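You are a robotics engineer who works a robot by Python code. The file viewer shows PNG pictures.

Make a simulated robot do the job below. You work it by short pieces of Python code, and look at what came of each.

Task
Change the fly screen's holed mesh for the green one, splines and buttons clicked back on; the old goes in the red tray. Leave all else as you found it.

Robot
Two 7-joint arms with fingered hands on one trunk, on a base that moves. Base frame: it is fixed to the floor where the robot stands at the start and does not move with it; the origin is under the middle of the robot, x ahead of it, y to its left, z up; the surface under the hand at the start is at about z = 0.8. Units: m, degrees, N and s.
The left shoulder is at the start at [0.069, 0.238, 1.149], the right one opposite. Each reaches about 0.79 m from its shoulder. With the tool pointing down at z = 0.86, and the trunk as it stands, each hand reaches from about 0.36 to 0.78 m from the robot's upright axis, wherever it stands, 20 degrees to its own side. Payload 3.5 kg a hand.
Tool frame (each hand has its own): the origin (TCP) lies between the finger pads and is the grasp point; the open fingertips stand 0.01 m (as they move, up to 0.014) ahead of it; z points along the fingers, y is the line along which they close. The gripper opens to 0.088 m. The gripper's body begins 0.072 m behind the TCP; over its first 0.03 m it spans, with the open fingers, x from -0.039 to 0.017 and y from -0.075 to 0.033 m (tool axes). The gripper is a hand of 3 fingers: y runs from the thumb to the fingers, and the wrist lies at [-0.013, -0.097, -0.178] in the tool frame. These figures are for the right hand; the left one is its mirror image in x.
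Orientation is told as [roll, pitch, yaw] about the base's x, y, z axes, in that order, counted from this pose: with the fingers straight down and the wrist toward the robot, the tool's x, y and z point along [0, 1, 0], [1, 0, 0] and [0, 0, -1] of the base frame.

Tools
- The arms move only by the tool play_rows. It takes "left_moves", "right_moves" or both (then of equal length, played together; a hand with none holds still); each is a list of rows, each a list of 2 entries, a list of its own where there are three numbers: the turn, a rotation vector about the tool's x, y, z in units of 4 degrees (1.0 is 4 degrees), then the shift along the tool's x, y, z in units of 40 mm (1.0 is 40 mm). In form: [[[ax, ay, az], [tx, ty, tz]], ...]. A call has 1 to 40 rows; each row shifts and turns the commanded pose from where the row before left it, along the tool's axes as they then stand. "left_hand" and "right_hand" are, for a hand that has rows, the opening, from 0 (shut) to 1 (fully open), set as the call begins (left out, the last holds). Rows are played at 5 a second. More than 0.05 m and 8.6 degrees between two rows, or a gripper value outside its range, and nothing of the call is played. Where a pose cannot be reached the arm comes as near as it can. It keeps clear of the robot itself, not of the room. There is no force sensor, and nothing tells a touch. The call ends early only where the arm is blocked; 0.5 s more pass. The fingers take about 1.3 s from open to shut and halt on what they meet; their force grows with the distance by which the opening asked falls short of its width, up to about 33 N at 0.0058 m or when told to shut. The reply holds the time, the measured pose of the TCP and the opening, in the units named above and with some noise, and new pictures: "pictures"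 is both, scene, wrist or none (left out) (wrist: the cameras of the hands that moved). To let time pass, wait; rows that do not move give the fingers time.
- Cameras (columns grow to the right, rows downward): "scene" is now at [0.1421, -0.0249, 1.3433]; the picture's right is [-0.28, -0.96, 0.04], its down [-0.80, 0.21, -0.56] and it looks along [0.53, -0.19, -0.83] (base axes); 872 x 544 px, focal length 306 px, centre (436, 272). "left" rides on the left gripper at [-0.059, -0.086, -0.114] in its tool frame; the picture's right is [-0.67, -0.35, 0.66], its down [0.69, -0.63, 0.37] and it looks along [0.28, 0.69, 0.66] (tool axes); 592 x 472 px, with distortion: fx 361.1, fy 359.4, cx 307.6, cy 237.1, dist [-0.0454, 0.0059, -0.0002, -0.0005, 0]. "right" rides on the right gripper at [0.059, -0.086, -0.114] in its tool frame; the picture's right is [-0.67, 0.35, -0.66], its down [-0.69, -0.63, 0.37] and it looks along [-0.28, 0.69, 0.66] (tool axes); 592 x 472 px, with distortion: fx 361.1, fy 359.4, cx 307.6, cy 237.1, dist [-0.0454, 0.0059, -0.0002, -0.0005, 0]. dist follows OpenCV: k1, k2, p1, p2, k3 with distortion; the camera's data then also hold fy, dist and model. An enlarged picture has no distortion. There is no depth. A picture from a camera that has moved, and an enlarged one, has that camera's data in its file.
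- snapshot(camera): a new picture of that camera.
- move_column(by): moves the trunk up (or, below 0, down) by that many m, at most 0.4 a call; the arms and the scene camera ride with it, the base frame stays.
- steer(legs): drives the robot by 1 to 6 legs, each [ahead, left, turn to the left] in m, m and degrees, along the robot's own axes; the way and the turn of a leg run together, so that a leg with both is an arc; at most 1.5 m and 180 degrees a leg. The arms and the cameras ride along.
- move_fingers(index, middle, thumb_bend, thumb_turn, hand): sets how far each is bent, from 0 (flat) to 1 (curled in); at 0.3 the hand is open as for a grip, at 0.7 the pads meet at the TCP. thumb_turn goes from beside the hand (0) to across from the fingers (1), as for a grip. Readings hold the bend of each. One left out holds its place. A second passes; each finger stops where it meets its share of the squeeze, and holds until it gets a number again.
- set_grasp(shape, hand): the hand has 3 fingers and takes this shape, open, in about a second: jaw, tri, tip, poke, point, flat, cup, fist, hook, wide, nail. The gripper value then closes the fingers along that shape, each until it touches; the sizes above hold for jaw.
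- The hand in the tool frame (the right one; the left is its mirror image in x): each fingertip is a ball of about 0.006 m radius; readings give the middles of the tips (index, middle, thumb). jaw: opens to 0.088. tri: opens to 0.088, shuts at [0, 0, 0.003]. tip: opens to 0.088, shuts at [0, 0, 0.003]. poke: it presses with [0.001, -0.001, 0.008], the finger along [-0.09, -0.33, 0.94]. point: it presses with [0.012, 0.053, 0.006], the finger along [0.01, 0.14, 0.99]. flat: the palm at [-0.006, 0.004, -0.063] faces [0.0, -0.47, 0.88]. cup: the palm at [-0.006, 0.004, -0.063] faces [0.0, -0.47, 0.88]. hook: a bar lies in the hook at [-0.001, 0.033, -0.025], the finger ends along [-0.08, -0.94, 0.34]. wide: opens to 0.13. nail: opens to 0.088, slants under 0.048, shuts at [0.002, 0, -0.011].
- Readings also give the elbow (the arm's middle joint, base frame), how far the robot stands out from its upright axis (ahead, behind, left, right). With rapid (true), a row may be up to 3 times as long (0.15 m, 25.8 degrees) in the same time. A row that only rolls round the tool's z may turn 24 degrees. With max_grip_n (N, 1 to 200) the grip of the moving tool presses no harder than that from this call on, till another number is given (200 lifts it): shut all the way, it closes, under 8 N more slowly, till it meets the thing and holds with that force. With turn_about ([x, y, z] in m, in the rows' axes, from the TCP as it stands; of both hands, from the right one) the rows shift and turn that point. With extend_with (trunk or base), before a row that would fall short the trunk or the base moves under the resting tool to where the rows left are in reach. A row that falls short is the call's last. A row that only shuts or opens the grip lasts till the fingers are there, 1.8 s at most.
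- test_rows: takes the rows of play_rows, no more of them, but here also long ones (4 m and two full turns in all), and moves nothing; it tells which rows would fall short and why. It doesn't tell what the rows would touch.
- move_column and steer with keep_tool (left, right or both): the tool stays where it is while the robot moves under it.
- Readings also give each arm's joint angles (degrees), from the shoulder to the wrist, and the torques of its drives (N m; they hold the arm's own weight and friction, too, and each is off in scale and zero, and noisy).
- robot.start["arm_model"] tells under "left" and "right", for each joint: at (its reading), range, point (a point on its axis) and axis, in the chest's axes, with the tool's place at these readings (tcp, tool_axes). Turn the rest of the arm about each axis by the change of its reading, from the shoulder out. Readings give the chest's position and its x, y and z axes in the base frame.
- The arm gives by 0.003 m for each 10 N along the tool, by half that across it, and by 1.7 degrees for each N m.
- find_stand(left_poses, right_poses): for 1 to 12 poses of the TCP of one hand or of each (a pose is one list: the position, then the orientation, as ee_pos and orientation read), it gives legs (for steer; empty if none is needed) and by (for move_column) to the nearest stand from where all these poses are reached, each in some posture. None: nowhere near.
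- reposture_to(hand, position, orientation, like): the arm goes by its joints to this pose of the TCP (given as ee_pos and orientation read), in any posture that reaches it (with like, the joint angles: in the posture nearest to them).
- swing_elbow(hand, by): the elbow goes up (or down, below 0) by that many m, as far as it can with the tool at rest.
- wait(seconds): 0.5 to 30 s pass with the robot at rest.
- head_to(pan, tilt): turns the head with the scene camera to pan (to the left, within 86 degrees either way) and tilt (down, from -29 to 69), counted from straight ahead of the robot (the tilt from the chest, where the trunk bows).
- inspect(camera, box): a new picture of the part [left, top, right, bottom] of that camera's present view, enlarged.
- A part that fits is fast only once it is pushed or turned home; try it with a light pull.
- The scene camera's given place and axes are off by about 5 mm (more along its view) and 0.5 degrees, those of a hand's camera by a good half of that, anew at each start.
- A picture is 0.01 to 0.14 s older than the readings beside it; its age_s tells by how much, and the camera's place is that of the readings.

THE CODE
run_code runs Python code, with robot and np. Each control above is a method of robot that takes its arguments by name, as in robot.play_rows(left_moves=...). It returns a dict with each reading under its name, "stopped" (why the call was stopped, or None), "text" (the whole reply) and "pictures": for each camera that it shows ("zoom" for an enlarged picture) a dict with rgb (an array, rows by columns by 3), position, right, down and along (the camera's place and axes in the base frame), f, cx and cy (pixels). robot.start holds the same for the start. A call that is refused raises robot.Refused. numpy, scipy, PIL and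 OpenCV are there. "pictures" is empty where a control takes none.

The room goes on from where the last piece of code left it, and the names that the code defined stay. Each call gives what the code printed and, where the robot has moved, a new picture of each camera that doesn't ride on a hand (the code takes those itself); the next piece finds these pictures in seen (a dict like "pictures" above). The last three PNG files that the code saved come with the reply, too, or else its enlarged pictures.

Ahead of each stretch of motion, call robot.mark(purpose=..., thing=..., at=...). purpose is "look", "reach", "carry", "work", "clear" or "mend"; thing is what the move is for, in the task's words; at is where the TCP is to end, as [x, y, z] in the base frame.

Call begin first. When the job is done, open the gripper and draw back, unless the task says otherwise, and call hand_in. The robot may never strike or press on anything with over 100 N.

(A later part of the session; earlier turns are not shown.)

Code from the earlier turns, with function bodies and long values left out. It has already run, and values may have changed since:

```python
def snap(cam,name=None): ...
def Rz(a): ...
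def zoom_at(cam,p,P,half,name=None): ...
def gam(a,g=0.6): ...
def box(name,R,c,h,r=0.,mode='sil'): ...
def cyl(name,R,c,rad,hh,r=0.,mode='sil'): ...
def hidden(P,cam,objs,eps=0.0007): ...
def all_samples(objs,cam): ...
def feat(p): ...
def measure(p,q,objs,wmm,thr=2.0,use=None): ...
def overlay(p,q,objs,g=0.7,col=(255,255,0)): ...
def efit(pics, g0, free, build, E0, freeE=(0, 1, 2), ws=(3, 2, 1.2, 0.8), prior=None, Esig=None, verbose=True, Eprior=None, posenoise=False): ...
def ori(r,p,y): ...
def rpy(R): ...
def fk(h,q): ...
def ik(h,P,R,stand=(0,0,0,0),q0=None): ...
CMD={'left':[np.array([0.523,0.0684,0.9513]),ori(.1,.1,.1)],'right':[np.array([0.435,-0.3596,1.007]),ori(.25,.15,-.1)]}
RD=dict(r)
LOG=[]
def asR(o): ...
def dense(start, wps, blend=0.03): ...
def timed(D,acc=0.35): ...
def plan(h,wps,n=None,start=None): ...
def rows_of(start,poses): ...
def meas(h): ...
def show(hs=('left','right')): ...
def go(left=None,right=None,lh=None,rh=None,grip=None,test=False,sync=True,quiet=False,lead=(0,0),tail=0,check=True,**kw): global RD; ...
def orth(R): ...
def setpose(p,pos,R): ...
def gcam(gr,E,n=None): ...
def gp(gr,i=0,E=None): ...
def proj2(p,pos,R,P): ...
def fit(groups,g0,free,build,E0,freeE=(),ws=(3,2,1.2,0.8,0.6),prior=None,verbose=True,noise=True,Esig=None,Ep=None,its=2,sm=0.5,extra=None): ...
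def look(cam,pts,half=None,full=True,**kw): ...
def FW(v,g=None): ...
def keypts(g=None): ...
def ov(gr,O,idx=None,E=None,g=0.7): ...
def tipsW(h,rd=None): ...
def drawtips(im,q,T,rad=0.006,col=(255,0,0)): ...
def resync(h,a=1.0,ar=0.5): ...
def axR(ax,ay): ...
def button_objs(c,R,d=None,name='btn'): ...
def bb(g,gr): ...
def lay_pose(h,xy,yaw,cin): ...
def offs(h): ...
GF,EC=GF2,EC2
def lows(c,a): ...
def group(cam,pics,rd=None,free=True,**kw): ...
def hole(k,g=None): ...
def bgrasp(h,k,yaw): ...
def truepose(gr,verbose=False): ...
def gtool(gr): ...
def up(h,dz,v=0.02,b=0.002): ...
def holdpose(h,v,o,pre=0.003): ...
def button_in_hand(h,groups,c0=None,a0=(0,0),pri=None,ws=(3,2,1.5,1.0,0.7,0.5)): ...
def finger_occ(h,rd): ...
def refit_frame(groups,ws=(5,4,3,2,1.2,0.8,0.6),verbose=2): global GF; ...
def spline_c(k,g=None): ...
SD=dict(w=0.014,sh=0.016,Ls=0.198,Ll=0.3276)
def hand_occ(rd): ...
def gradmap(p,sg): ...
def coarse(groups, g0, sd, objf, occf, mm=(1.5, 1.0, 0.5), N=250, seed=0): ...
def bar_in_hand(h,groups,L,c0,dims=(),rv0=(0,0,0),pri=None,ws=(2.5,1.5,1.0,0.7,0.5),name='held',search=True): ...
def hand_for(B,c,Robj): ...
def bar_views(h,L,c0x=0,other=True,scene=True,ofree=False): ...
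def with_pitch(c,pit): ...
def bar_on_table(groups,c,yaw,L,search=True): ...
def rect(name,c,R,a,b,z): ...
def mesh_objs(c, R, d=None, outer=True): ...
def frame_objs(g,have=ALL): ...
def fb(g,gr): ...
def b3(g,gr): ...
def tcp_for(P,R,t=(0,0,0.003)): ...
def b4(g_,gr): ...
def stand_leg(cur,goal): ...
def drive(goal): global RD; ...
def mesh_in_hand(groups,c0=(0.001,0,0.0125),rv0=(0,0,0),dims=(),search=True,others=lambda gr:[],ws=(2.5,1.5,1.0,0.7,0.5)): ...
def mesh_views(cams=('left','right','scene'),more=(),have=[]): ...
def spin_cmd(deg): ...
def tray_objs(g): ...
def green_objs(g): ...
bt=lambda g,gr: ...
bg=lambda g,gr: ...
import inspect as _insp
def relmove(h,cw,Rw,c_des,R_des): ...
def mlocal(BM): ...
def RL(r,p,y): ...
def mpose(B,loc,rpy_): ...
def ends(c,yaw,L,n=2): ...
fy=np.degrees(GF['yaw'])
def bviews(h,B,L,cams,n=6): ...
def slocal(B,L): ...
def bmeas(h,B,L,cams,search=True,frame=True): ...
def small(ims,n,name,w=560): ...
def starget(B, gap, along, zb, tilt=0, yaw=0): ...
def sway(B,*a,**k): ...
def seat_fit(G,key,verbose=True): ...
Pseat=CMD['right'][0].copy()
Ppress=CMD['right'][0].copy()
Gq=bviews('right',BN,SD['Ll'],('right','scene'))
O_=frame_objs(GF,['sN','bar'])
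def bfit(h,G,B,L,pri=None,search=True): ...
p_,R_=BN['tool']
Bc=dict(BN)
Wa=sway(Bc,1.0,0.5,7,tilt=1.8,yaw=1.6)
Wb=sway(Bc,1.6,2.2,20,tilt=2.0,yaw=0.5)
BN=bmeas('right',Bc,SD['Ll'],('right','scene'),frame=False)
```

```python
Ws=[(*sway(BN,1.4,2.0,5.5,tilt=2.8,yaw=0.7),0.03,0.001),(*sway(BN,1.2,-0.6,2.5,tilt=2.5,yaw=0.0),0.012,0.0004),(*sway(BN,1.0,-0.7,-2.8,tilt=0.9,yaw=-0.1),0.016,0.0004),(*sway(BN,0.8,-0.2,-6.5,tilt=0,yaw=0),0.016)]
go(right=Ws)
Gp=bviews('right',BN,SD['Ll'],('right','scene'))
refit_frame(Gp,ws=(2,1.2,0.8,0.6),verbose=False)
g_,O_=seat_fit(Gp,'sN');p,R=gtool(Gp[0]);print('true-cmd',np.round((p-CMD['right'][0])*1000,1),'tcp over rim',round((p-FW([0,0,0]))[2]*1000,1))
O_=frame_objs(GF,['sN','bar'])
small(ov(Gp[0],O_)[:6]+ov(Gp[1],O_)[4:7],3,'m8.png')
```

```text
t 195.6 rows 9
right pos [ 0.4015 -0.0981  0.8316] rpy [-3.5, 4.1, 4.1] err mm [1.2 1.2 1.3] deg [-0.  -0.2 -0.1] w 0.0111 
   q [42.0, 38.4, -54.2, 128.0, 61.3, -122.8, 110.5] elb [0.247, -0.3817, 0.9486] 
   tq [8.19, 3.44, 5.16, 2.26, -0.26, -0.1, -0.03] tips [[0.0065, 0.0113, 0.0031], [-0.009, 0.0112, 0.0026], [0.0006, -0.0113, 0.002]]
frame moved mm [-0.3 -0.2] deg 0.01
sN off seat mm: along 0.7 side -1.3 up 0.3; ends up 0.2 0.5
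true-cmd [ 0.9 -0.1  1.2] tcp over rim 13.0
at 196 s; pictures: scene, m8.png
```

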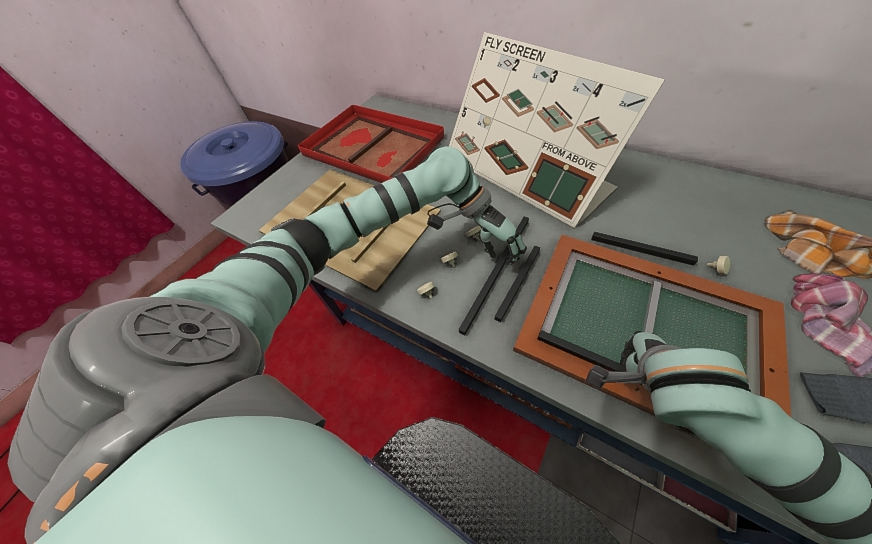

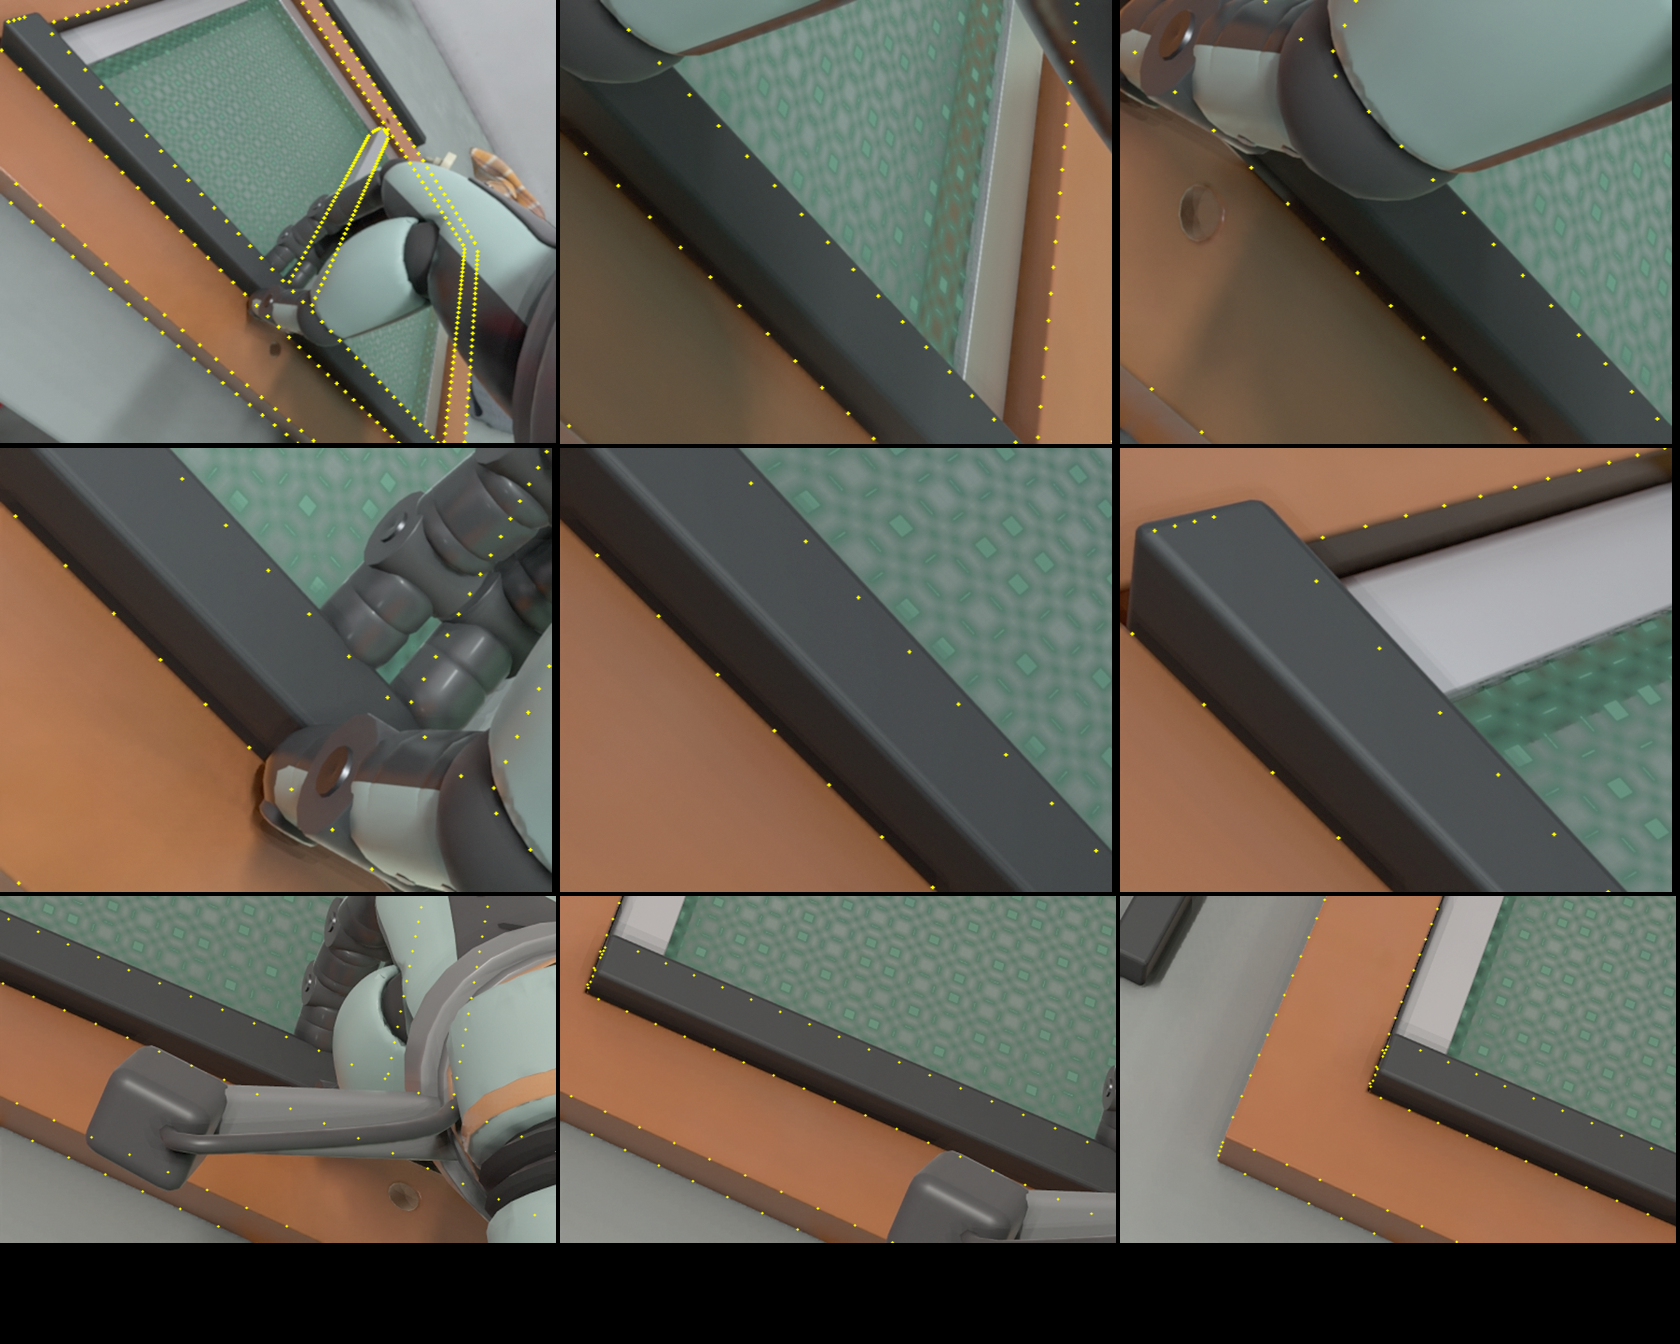

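```python
Pc,Rc=CMD['right']
go(right=[(Pc+[-0.001,0,-0.001],Rc,0.006)],quiet=True)
robot.mark(purpose='work',thing='near long spline',at=[float(v) for v in spline_c('sN')+[0,0,0.017]])
RP=ori(0,2,fy);off_=np.array([0.0007,-0.0001,0.0008])
def presspose(key,R,along=0,over=0,off=np.zeros(3)):
    lng=key in('sN','sF');d=Rz(GF['yaw'])@([0,1,0] if lng else [1,0,0])
    return spline_c(key)+d*along+[0,0,0.008]-0.003*R[:,2]+[0,0,0.006-over]-off
go(right=[(Pc+[-0.001,0,0.011],Rc,0.04,0.003),(presspose('sN',RP,0.004,-0.006,off_),RP,0.05)],rh=0.2,lead=(0,2))
def refpics(pts,half=30): 
    q=gp(group('scene',[snap('scene')]));return [zoom_at('scene',q,P,half) for P in pts]
ptsN=[FW([-0.107,0.15,0.005]),FW([-0.107,0.08,0.005])]
Z0=refpics(ptsN,22)
go(right=[(presspose('sN',RP,0.002,0.0,off_),RP,0.015,0.001),(presspose('sN',RP,0.002,0.0105,off_),RP,0.015)],rh=0.0,lead=(0,2))
Z1=refpics(ptsN,22)
Gp=bviews('right',dict(c=np.array([0,0,0.017]),R=np.eye(3)),SD['Ll'],('right','scene'))
g_,O_=seat_fit(Gp,'sN');p,R=gtool(Gp[0]);print('true-cmd',np.round((p-CMD['right'][0])*1000,1),'tcp over rim',round((p-FW([0,0,0]))[2]*1000,1))
O_=frame_objs(GF,['sN','bar'])
small(ov(Gp[0],O_)[:6]+[Z0[0]['rgb'],Z1[0]['rgb']]+ov(Gp[1],O_)[6:7],3,'m8.png')
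```

```text
t 198.6 rows 7
right pos [ 0.4005 -0.1188  0.8429] rpy [-0.1, 1.8, 3.1] err mm [-0.4 -0.5  0.6] deg [-0.1 -0.2  0.4] w 0.0175 
   q [38.8, 43.7, -50.9, 132.6, 58.7, -117.3, 108.7] elb [0.2305, -0.4053, 0.961] 
   tq [7.59, 4.34, 5.19, 2.33, -0.19, -0.17, -0.09] tips [[0.0064, 0.0156, 0.0035], [-0.0088, 0.0144, 0.0032], [0.0004, -0.0147, 0.003]]
t 201.3 rows 8
right pos [ 0.4042 -0.1184  0.8353] rpy [0.1, 1.6, 2.9] err mm [3.2 1.9 9.5] deg [ 0.1 -0.4  0.2] w 0.0 
   q [38.2, 43.8, -51.4, 131.1, 55.9, -114.1, 106.8] elb [0.2274, -0.4043, 0.9576] 
   tq [-0.57, 4.43, -1.9, -1.36, 2.38, 0.19, -0.35] tips [[0.004, -0.0066, -0.0008], [-0.0092, -0.0053, -0.0016], [-0.0021, 0.0119, -0.0042]]
sN off seat mm: along 0.8 side 0.0 up -0.0; ends up -0.1 0.1
true-cmd [2.7 0.2 9.3] tcp over rim 16.5
at 201 s; pictures: scene, m8.png
```

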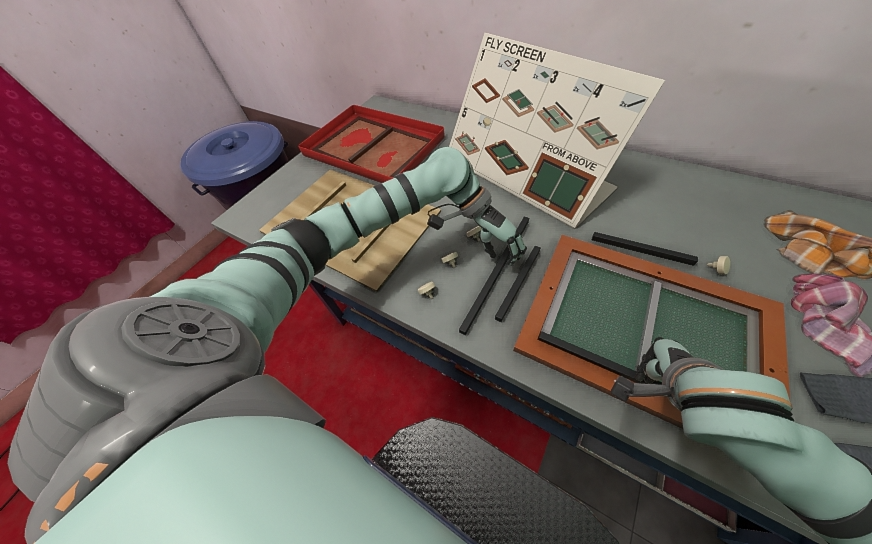

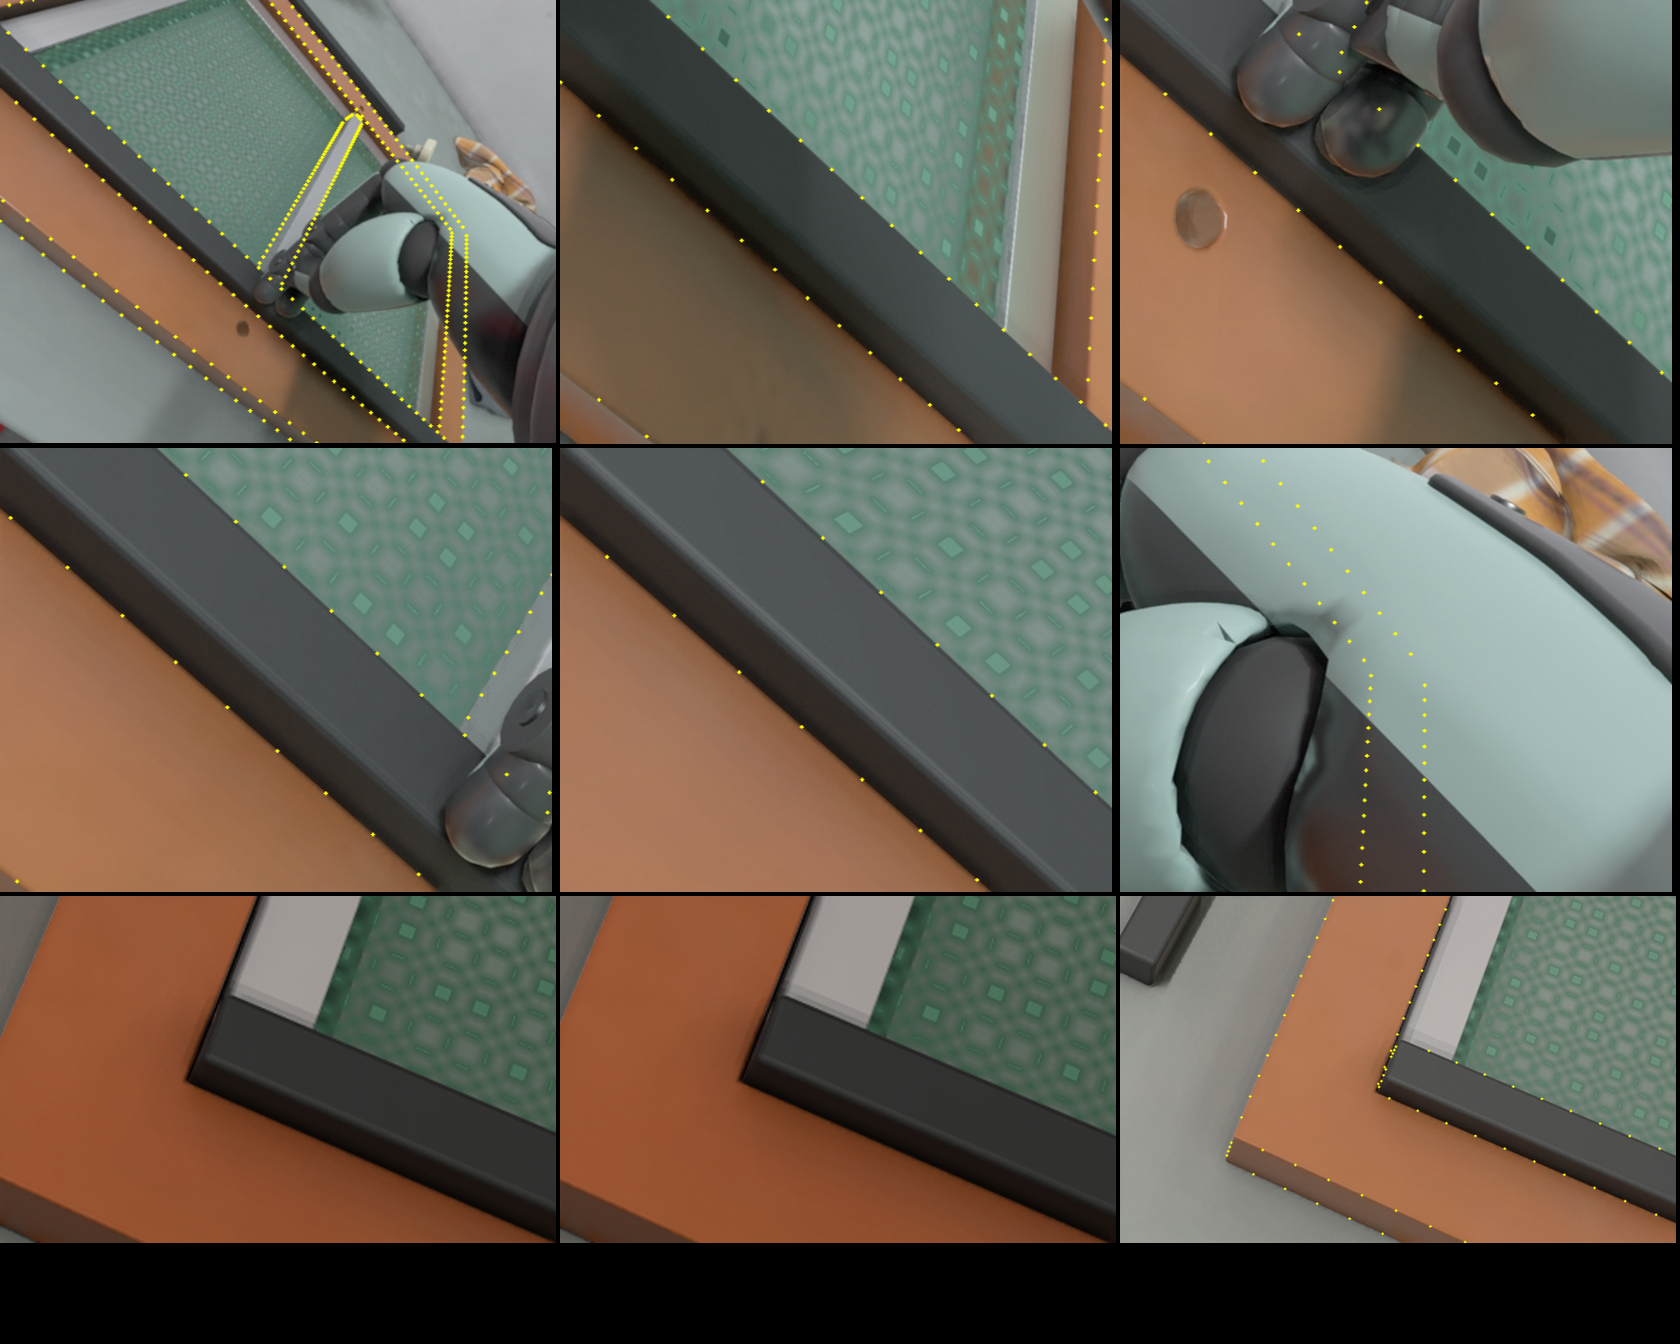

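```python
import cv2
a_=Z0[0]['rgb'].astype(float);b_=Z1[0]['rgb'].astype(float)
small([Z0[0]['rgb'],Z1[0]['rgb'],np.clip(128+3*(b_-a_),0,255).astype(np.uint8)],3,'d.png')
RG_=ori(0,3,fy);Pgr=spline_c('sN')+Rz(GF['yaw'])@[0.0003,0.024,0]+[0,0,0.008+0.002]-off_
robot.mark(purpose='work',thing='near long spline',at=[float(v) for v in Pgr])
Pc,Rc=CMD['right']
go(right=[(Pc+[0,0,0.0135],Rc,0.05)],quiet=True)
go(right=[(Pgr+[0,0,0.011],RG_,0.03,0.002),(Pgr,RG_,0.03)],rh=0.24,lead=(0,1))
go(right=[],rh=0.09,tail=3)
go(right=[(Pgr+[0,0,0.005],RG_,0.012)])
Gq=bviews('right',BN,SD['Ll'],('right','scene'))
O_=frame_objs(GF,['sN','bar'])
Z2=refpics(ptsN,22)
small(ov(Gq[0],O_)[:6]+[Z1[0]['rgb'],Z2[0]['rgb']]+ov(Gq[1],O_)[6:7],3,'m8.png')
```

```text
t 208.7 rows 7
right pos [ 0.4019 -0.0985  0.8327] rpy [-0.4, 3.0, 3.0] err mm [ 1.8 -0.2  3.4] deg [-0.4 -0.   0.3] w 0.0091 
   q [39.8, 39.0, -52.7, 129.1, 58.2, -119.2, 109.7] elb [0.2395, -0.3849, 0.9479] 
   tq [5.57, 3.92, 3.46, 0.99, 0.4, -0.01, -0.11] tips [[0.0051, -0.0021, -0.0031], [-0.009, -0.0019, -0.006], [-0.0014, 0.0083, -0.0048]]
t 209.6 rows 3
right pos [ 0.402  -0.0986  0.8327] rpy [-0.3, 3.0, 3.0] err mm [ 1.9 -0.3  3.4] deg [-0.3 -0.   0.3] w 0.0069 
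   q [39.9, 39.0, -52.6, 129.1, 58.4, -119.2, 109.7] elb [0.2395, -0.3849, 0.9479] 
   tq [5.14, 3.9, 2.52, 1.31, 0.72, -0.06, -0.11] tips [[0.0046, -0.003, -0.0019], [-0.0093, -0.0029, -0.005], [-0.0002, 0.0063, -0.0042]]
t 210.6 rows 3
right pos [ 0.4001 -0.0993  0.8355] rpy [-0.3, 3.0, 2.9] err mm [ 0.  -1.   1.2] deg [-0.3 -0.   0.2] w 0.0063 
   q [39.9, 39.1, -52.3, 129.5, 59.0, -120.0, 110.1] elb [0.2387, -0.3869, 0.948] 
   tq [8.36, 3.18, 4.78, 2.94, -0.06, -0.19, -0.01] tips [[0.0046, -0.003, -0.0019], [-0.0093, -0.0029, -0.005], [-0.0002, 0.0063, -0.0042]]
at 211 s; pictures: scene, d.png, m8.png
```

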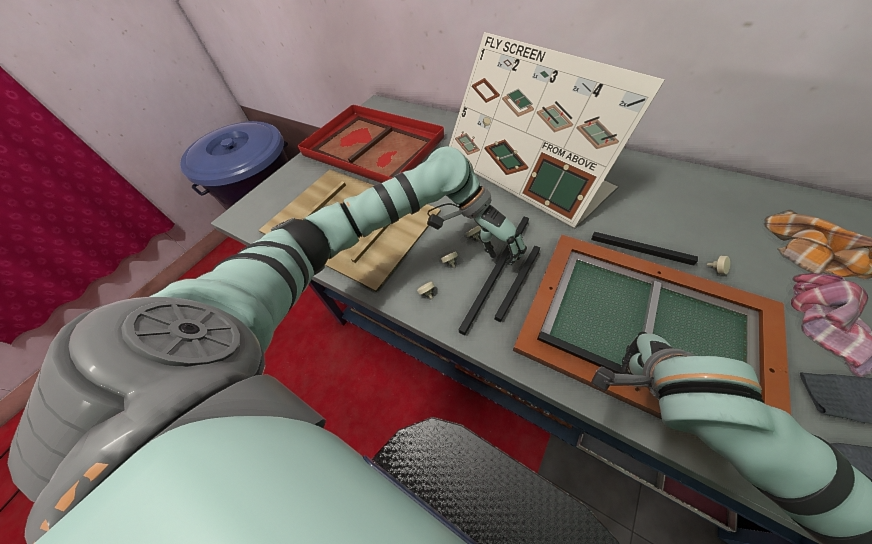

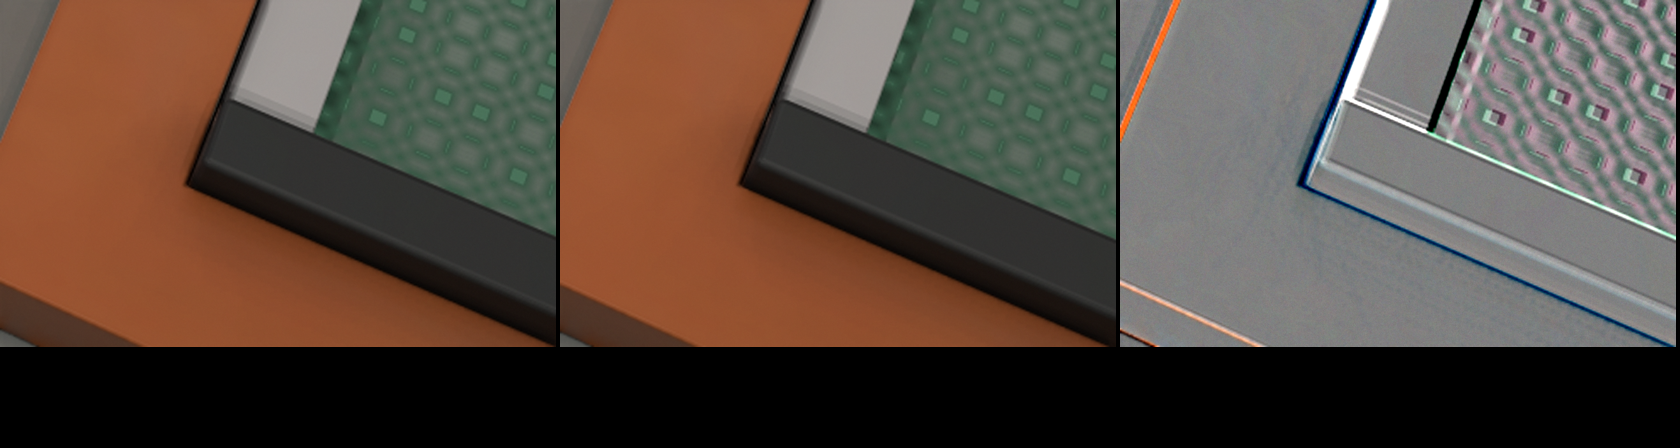

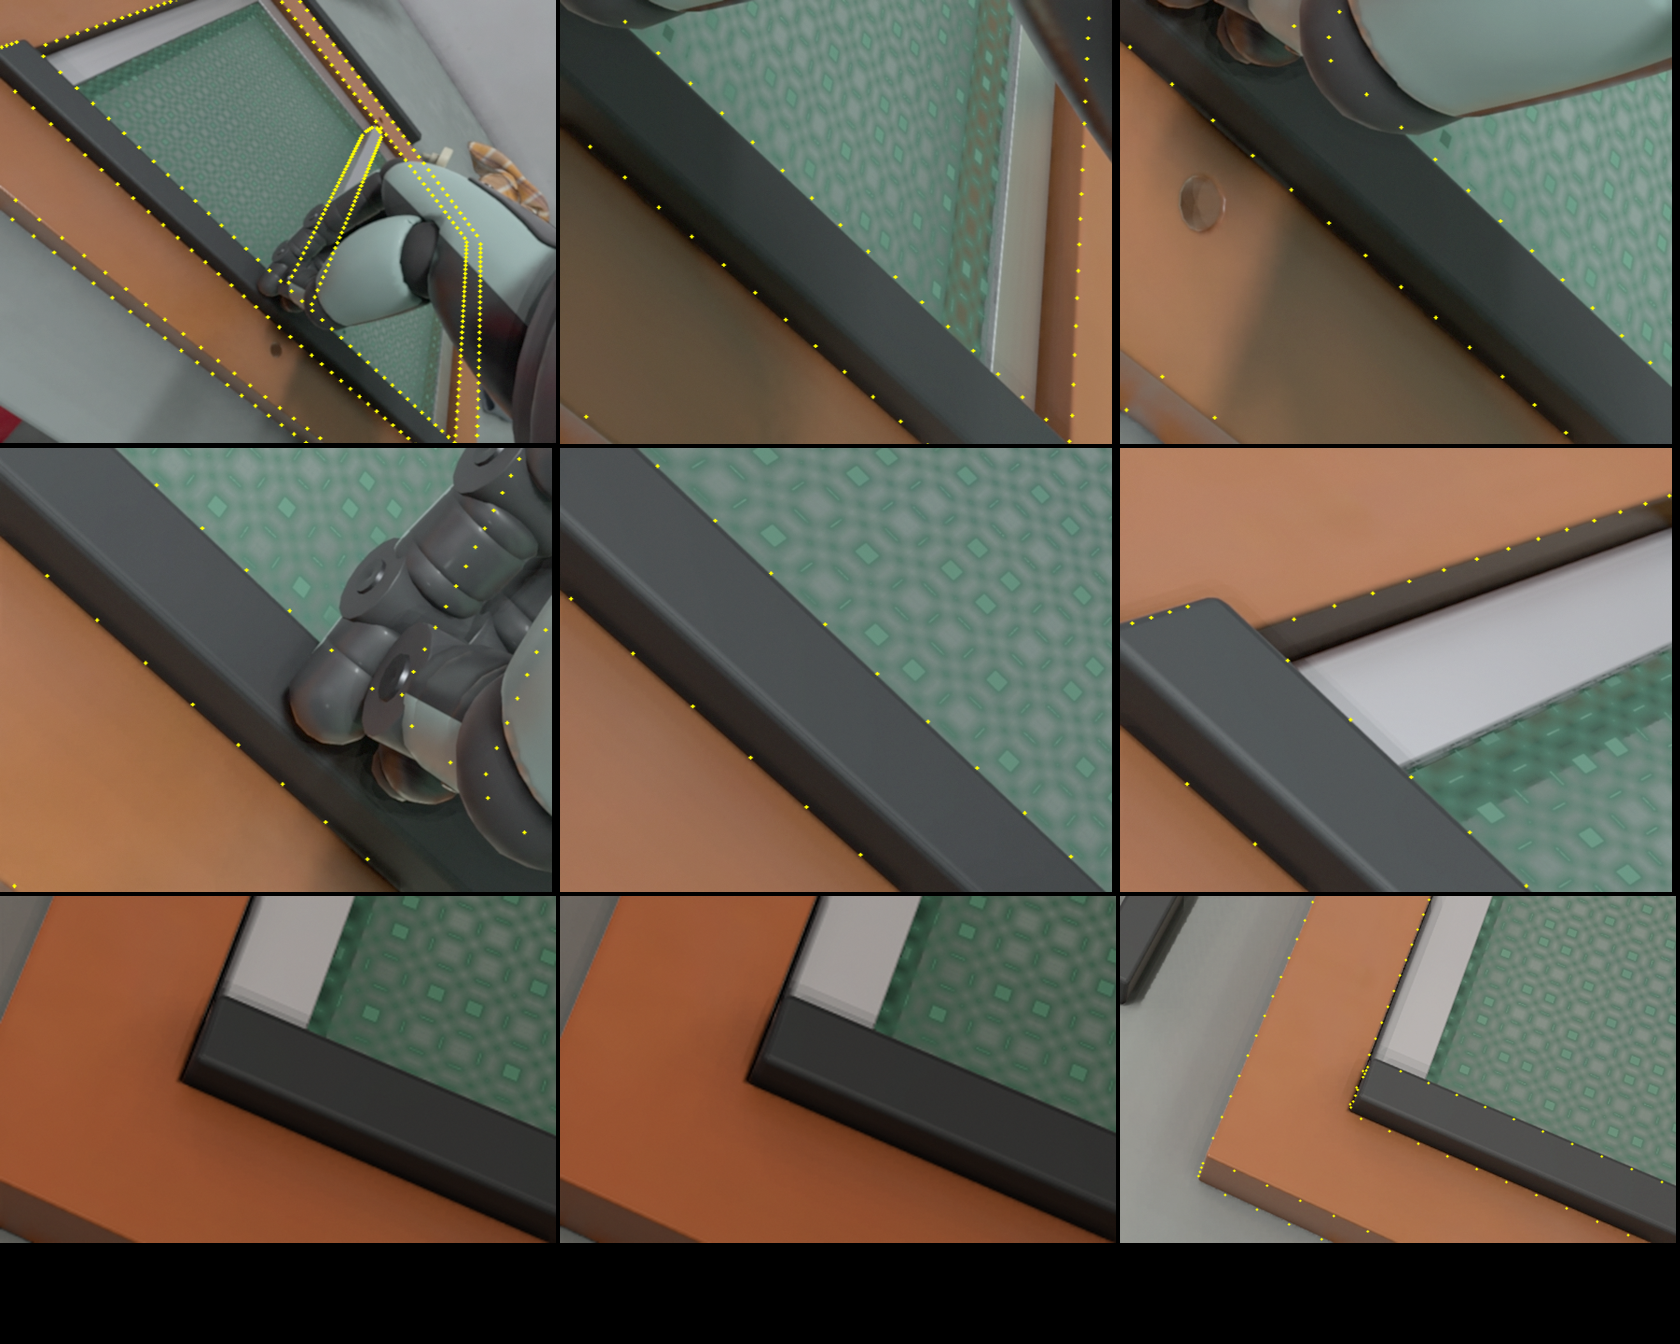

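```python
print(RD['right_bend'])
robot.mark(purpose='mend',thing='near long spline',at=[float(v) for v in Pgr+[0,0,0.018]])
go(right=[(Pgr+[0,0,0.018],RG_,0.04)],rh=0.35,tail=2)
print(RD['right_bend'])
```

```text
[0.74, 0.75, 0.77, 1.0]
t 211.7 rows 5
right pos [ 0.3999 -0.0981  0.8481] rpy [-0.3, 3.1, 3.0] err mm [-0.2  0.2  0.8] deg [-0.3  0.1  0.3] w 0.0131 
   q [41.5, 39.4, -51.7, 130.9, 62.7, -123.0, 112.4] elb [0.2472, -0.38, 0.9536] 
   tq [7.79, 3.02, 5.23, 2.11, -0.13, -0.18, -0.09] tips [[0.0052, -0.0019, -0.0045], [-0.0088, 0.0, -0.0069], [-0.0011, 0.008, -0.006]]
[0.75, 0.75, 0.79, 1.0]
at 212 s; pictures: scene
```

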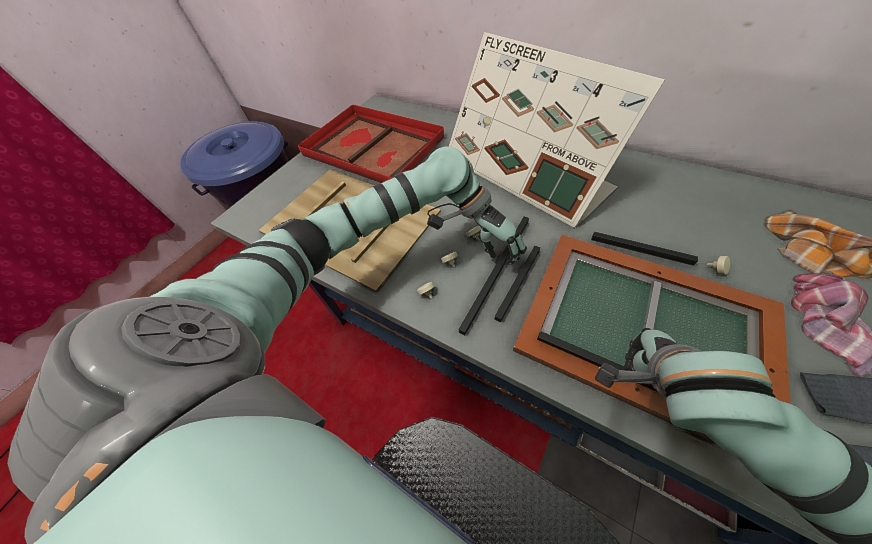

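```python
p,R=meas('right')
Ga=look('right',[p+R@[0,0,-0.008]],half=70);Gs_=look('scene',[p+R@[0,0,-0.015]],half=28)
small([gam(Ga['pics'][1]['rgb'],0.55),gam(Gs_['pics'][1]['rgb'],0.55)],2,'d.png',w=800)
print(RD['text'])
```

```text
time: 211.7
left_ee_pos: [0.5157, 0.1693, 0.8333]
left_orientation: [0.2, -8.2, -88.7]
left_width: 0.0272
left_shape: jaw
left_bend: [0.58, 0.58, 0.57, 1.0]
left_fingertips: [[-0.0044, 0.0191, 0.0029], [0.0093, 0.019, 0.0028], [0.0003, -0.0206, 0.0022]]
left_joint angles: [45.7, 44.8, -33.5, 81.7, 120.5, -84.4, -40.0]
left_joint torques: [12.11, 6.66, 5.89, 1.14, 0.33, 0.24, 0.19]
left_elbow: [0.2649, 0.4125, 0.9905]
right_ee_pos: [0.3999, -0.0981, 0.8481]
right_orientation: [-0.3, 3.1, 3.0]
right_width: 0.0131
right_shape: jaw
right_bend: [0.75, 0.75, 0.79, 1.0]
right_fingertips: [[0.0052, -0.0019, -0.0045], [-0.0088, 0.0, -0.0069], [-0.0011, 0.008, -0.006]]
right_joint angles: [41.5, 39.4, -51.7, 130.9, 62.7, -123.0, 112.4]
right_joint torques: [7.79, 3.02, 5.23, 2.11, -0.13, -0.18, -0.09]
right_elbow: [0.2472, -0.38, 0.9536]
right joints allow a turn about the tool's z of: [20.0, -320.0]
trunk travel left (down, up): [-0.226, 0.228]
robot x, y, heading: [-0.0006, 0.0028, -0.3]
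stands out: [0.581, 0.23, 0.488, 0.458]
chest position: [0.018, 0.0037, 1.1528]
chest axes: [[0.9899, -0.0027, -0.1416], [0.0027, 1.0, -0.0002], [0.1416, -0.0002, 0.9899]]
head pan, tilt: [32.0, 48.0]
at 214 s; pictures: d.png
```

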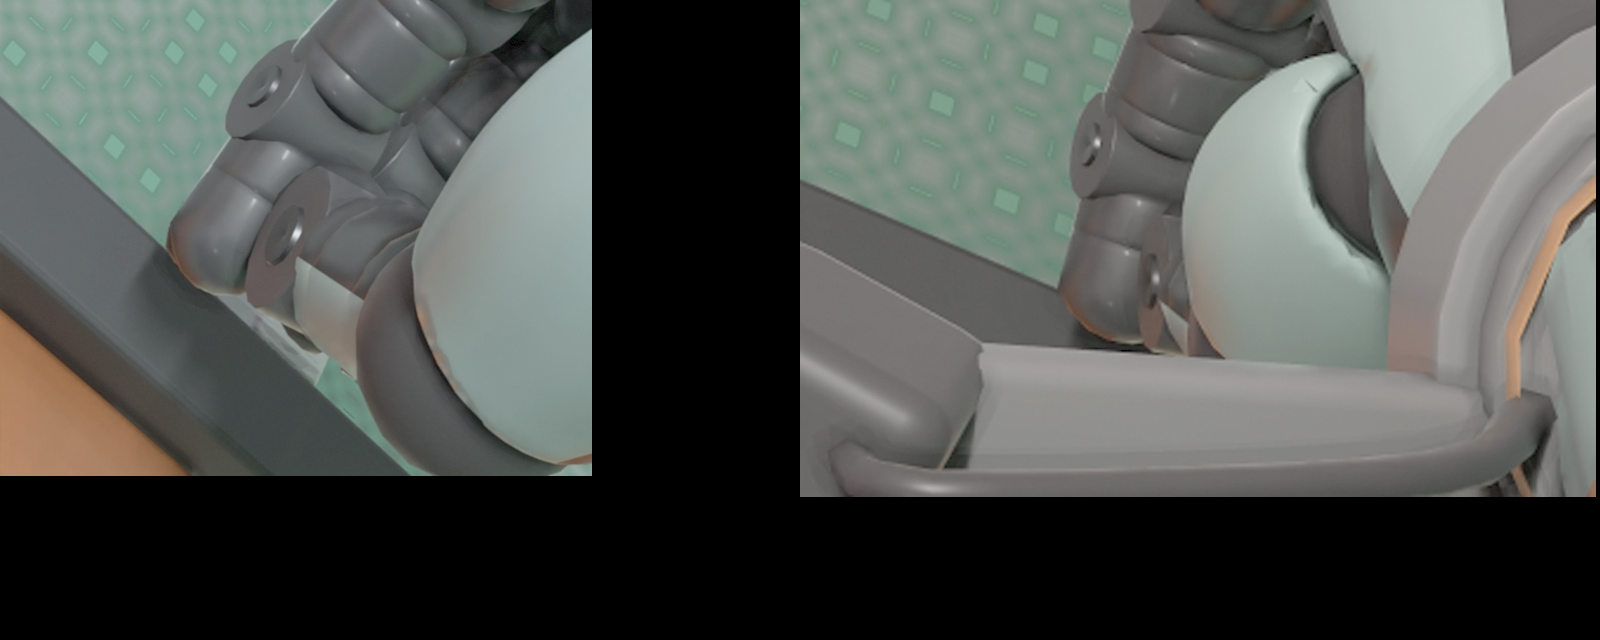

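```python
RD=robot.move_fingers(index=0.6,middle=0.6,thumb_bend=0.6,hand='right');LOG.append(RD)
print(RD['right_bend'],RD['right_fingertips'],RD['right_width'],RD['right_shape'],RD['time'])
```

```text
[0.75, 0.75, 0.78, 1.0] [[0.0052, -0.0019, -0.0045], [-0.0086, 0.0, -0.006], [-0.0015, 0.0068, -0.0053]] 0.0 fingers 217.2
at 217 s; pictures: scene
```

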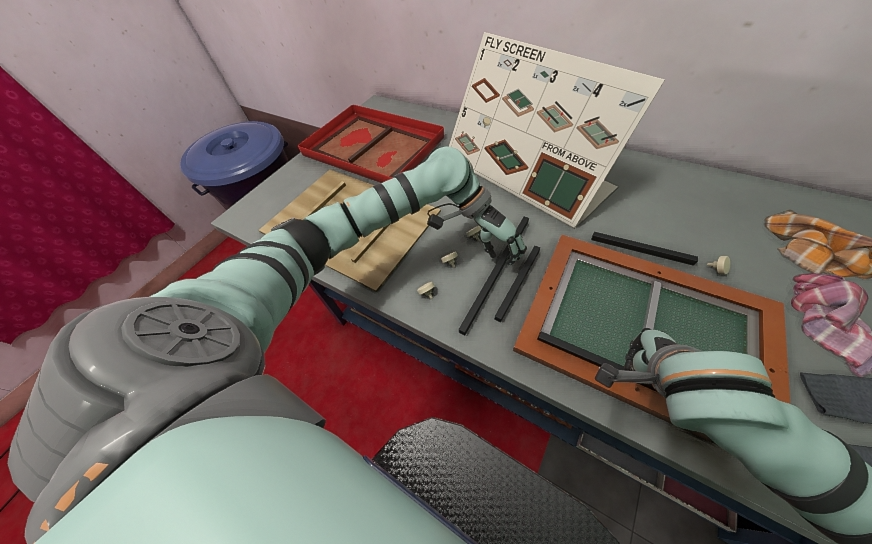

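```python
def pf(): print(RD['right_bend'],RD['right_fingertips'],RD['right_width'],RD['right_shape'],RD['time'])
RD=robot.move_fingers(thumb_bend=0.92,hand='right');LOG.append(RD);pf()
if RD['right_bend'][0]>0.66 or RD['right_bend'][1]>0.66:
    RD=robot.move_fingers(index=0.56,middle=0.56,hand='right');LOG.append(RD);pf()
```

```text
[0.74, 0.74, 0.8, 1.0] [[0.0051, -0.0002, -0.0028], [-0.0092, 0.0018, -0.0065], [0.0003, 0.0115, -0.0056]] 0.0 fingers 218.2
[0.74, 0.74, 0.82, 1.0] [[0.0051, -0.0002, -0.0028], [-0.0089, 0.0033, -0.0069], [0.0004, 0.0124, -0.0062]] 0.0 fingers 219.1
at 219 s; pictures: scene
```

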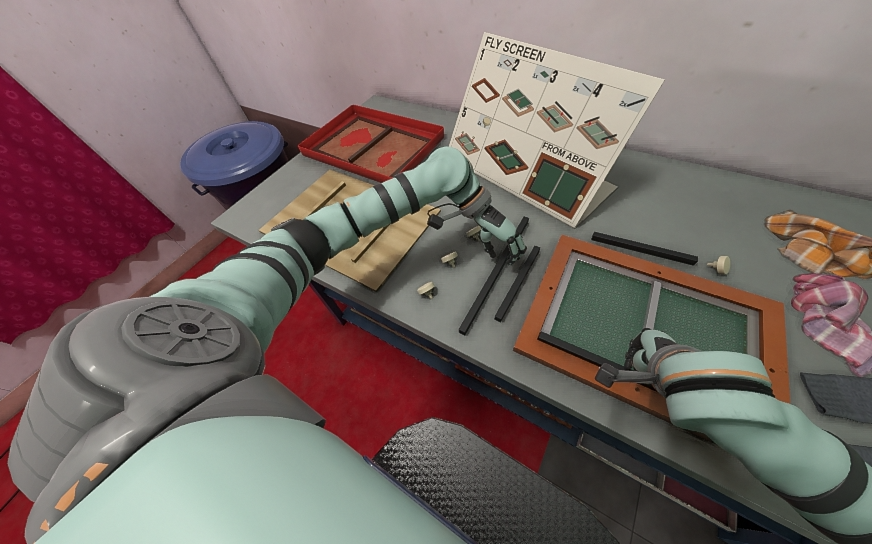

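```python
RD=robot.move_fingers(index=0.58,middle=0.58,thumb_bend=0.78,thumb_turn=0.55,hand='right');LOG.append(RD);pf()
p,R=meas('right')
Ga=look('right',[p+R@[0,0,-0.008]],half=90)
small([gam(Ga['pics'][0]['rgb'],0.55),gam(Ga['pics'][1]['rgb'],0.55)],2,'d.png',w=600)
```

```text
[0.74, 0.73, 0.8, 1.0] [[0.0051, 0.0015, -0.0033], [-0.009, 0.0039, -0.0055], [0.0006, 0.0113, -0.0064]] 0.0 fingers 220.0
at 220 s; pictures: scene, d.png
```

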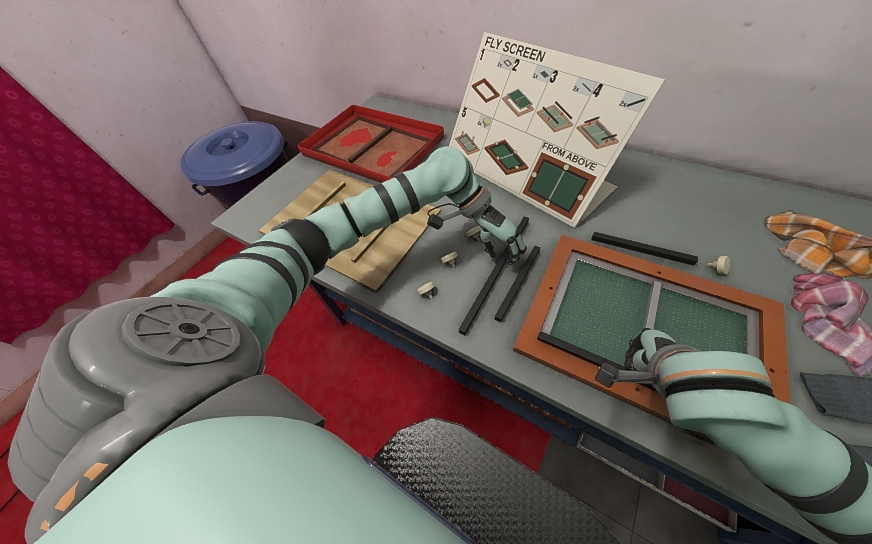

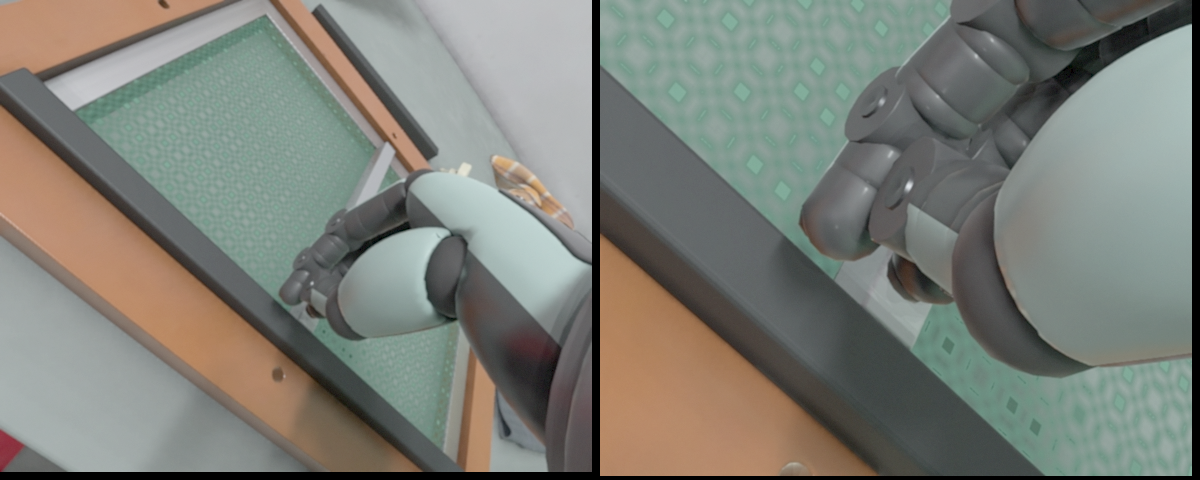

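```python
RD=robot.set_grasp(shape='jaw',hand='right');LOG.append(RD);pf();print(RD['text'][:200])
```

```text
[0.47, 0.44, 0.69, 1.0] [[0.0067, 0.03, 0.0063], [-0.009, 0.035, 0.0045], [-0.0026, -0.0233, 0.004]] 0.037 jaw 220.9
time: 220.9
left_ee_pos: [0.5157, 0.1694, 0.8333]
left_orientation: [0.2, -8.2, -88.7]
left_width: 0.0272
left_shape: jaw
left_bend: [0.58, 0.58, 0.57, 1.0]
left_fingertips: [[-0.0044, 0.0191, 0.0029]
at 221 s; pictures: scene
```

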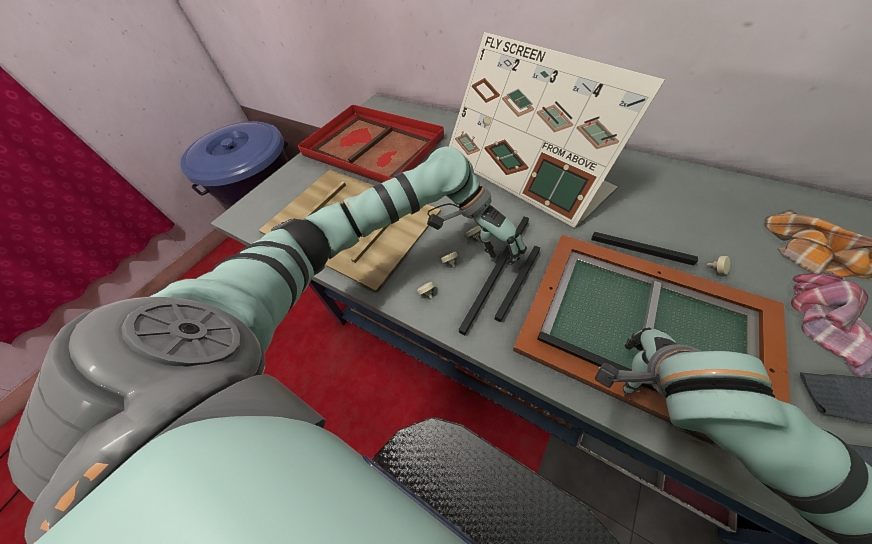

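```python
robot.mark(purpose='work',thing='near long spline',at=[float(v) for v in Pgr])
go(right=[(Pgr+[0,0,0.012],RG_,0.012,0.001),(Pgr,RG_,0.03)],rh=0.24,lead=(0,1))
assert RD['right_fingertips'][0][1]>0.012 and RD['right_fingertips'][2][1]<-0.012
go(right=[],rh=0.09,tail=3)
Z1=refpics(ptsN,22)
go(right=[(Pgr+[0,0,0.005],RG_,0.012)])
Gq=bviews('right',BN,SD['Ll'],('right','scene'))
O_=frame_objs(GF,['sN','bar'])
Z2=refpics(ptsN,22)
small(ov(Gq[0],O_)[:6]+[Z1[0]['rgb'],Z2[0]['rgb']]+ov(Gq[1],O_)[6:7],3,'m8.png')
```

```text
t 224.0 rows 6
right pos [ 0.4021 -0.0984  0.8309] rpy [-0.3, 3.1, 3.0] err mm [ 2.  -0.1  1.6] deg [-0.3  0.1  0.3] w 0.0184 
   q [40.1, 39.3, -53.2, 129.0, 58.1, -118.7, 109.9] elb [0.2383, -0.3875, 0.9505] 
   tq [7.67, 3.04, 4.93, 2.59, -0.23, -0.14, -0.05] tips [[0.0038, 0.0167, 0.0046], [-0.0091, 0.0167, 0.003], [-0.0002, -0.0169, 0.0023]]
t 225.3 rows 3
right pos [ 0.4013 -0.0985  0.83  ] rpy [-0.3, 3.1, 3.0] err mm [ 1.2 -0.2  0.7] deg [-0.3  0.1  0.3] w 0.011 
   q [39.9, 39.3, -53.3, 129.0, 57.8, -118.4, 109.8] elb [0.2381, -0.3828, 0.9483] 
   tq [8.88, 3.96, 5.85, 2.55, -0.53, -0.35, -0.09] tips [[0.0035, 0.0098, 0.003], [-0.0093, 0.0104, 0.0023], [-0.0008, -0.0106, 0.0019]]
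t 226.4 rows 3
right pos [ 0.4013 -0.0984  0.8332] rpy [-0.2, 3.0, 2.8] err mm [ 1.2 -0.1 -1.1] deg [-0.2 -0.   0.1] w 0.011 
   q [40.2, 39.3, -52.9, 129.5, 58.8, -119.5, 110.3] elb [0.2444, -0.3811, 0.9479] 
   tq [9.43, 2.68, 5.96, 3.6, -0.44, -0.33, 0.03] tips [[0.0052, 0.0121, 0.003], [-0.0096, 0.0117, 0.0023], [-0.0005, -0.0101, 0.0019]]
at 226 s; pictures: scene, m8.png
```

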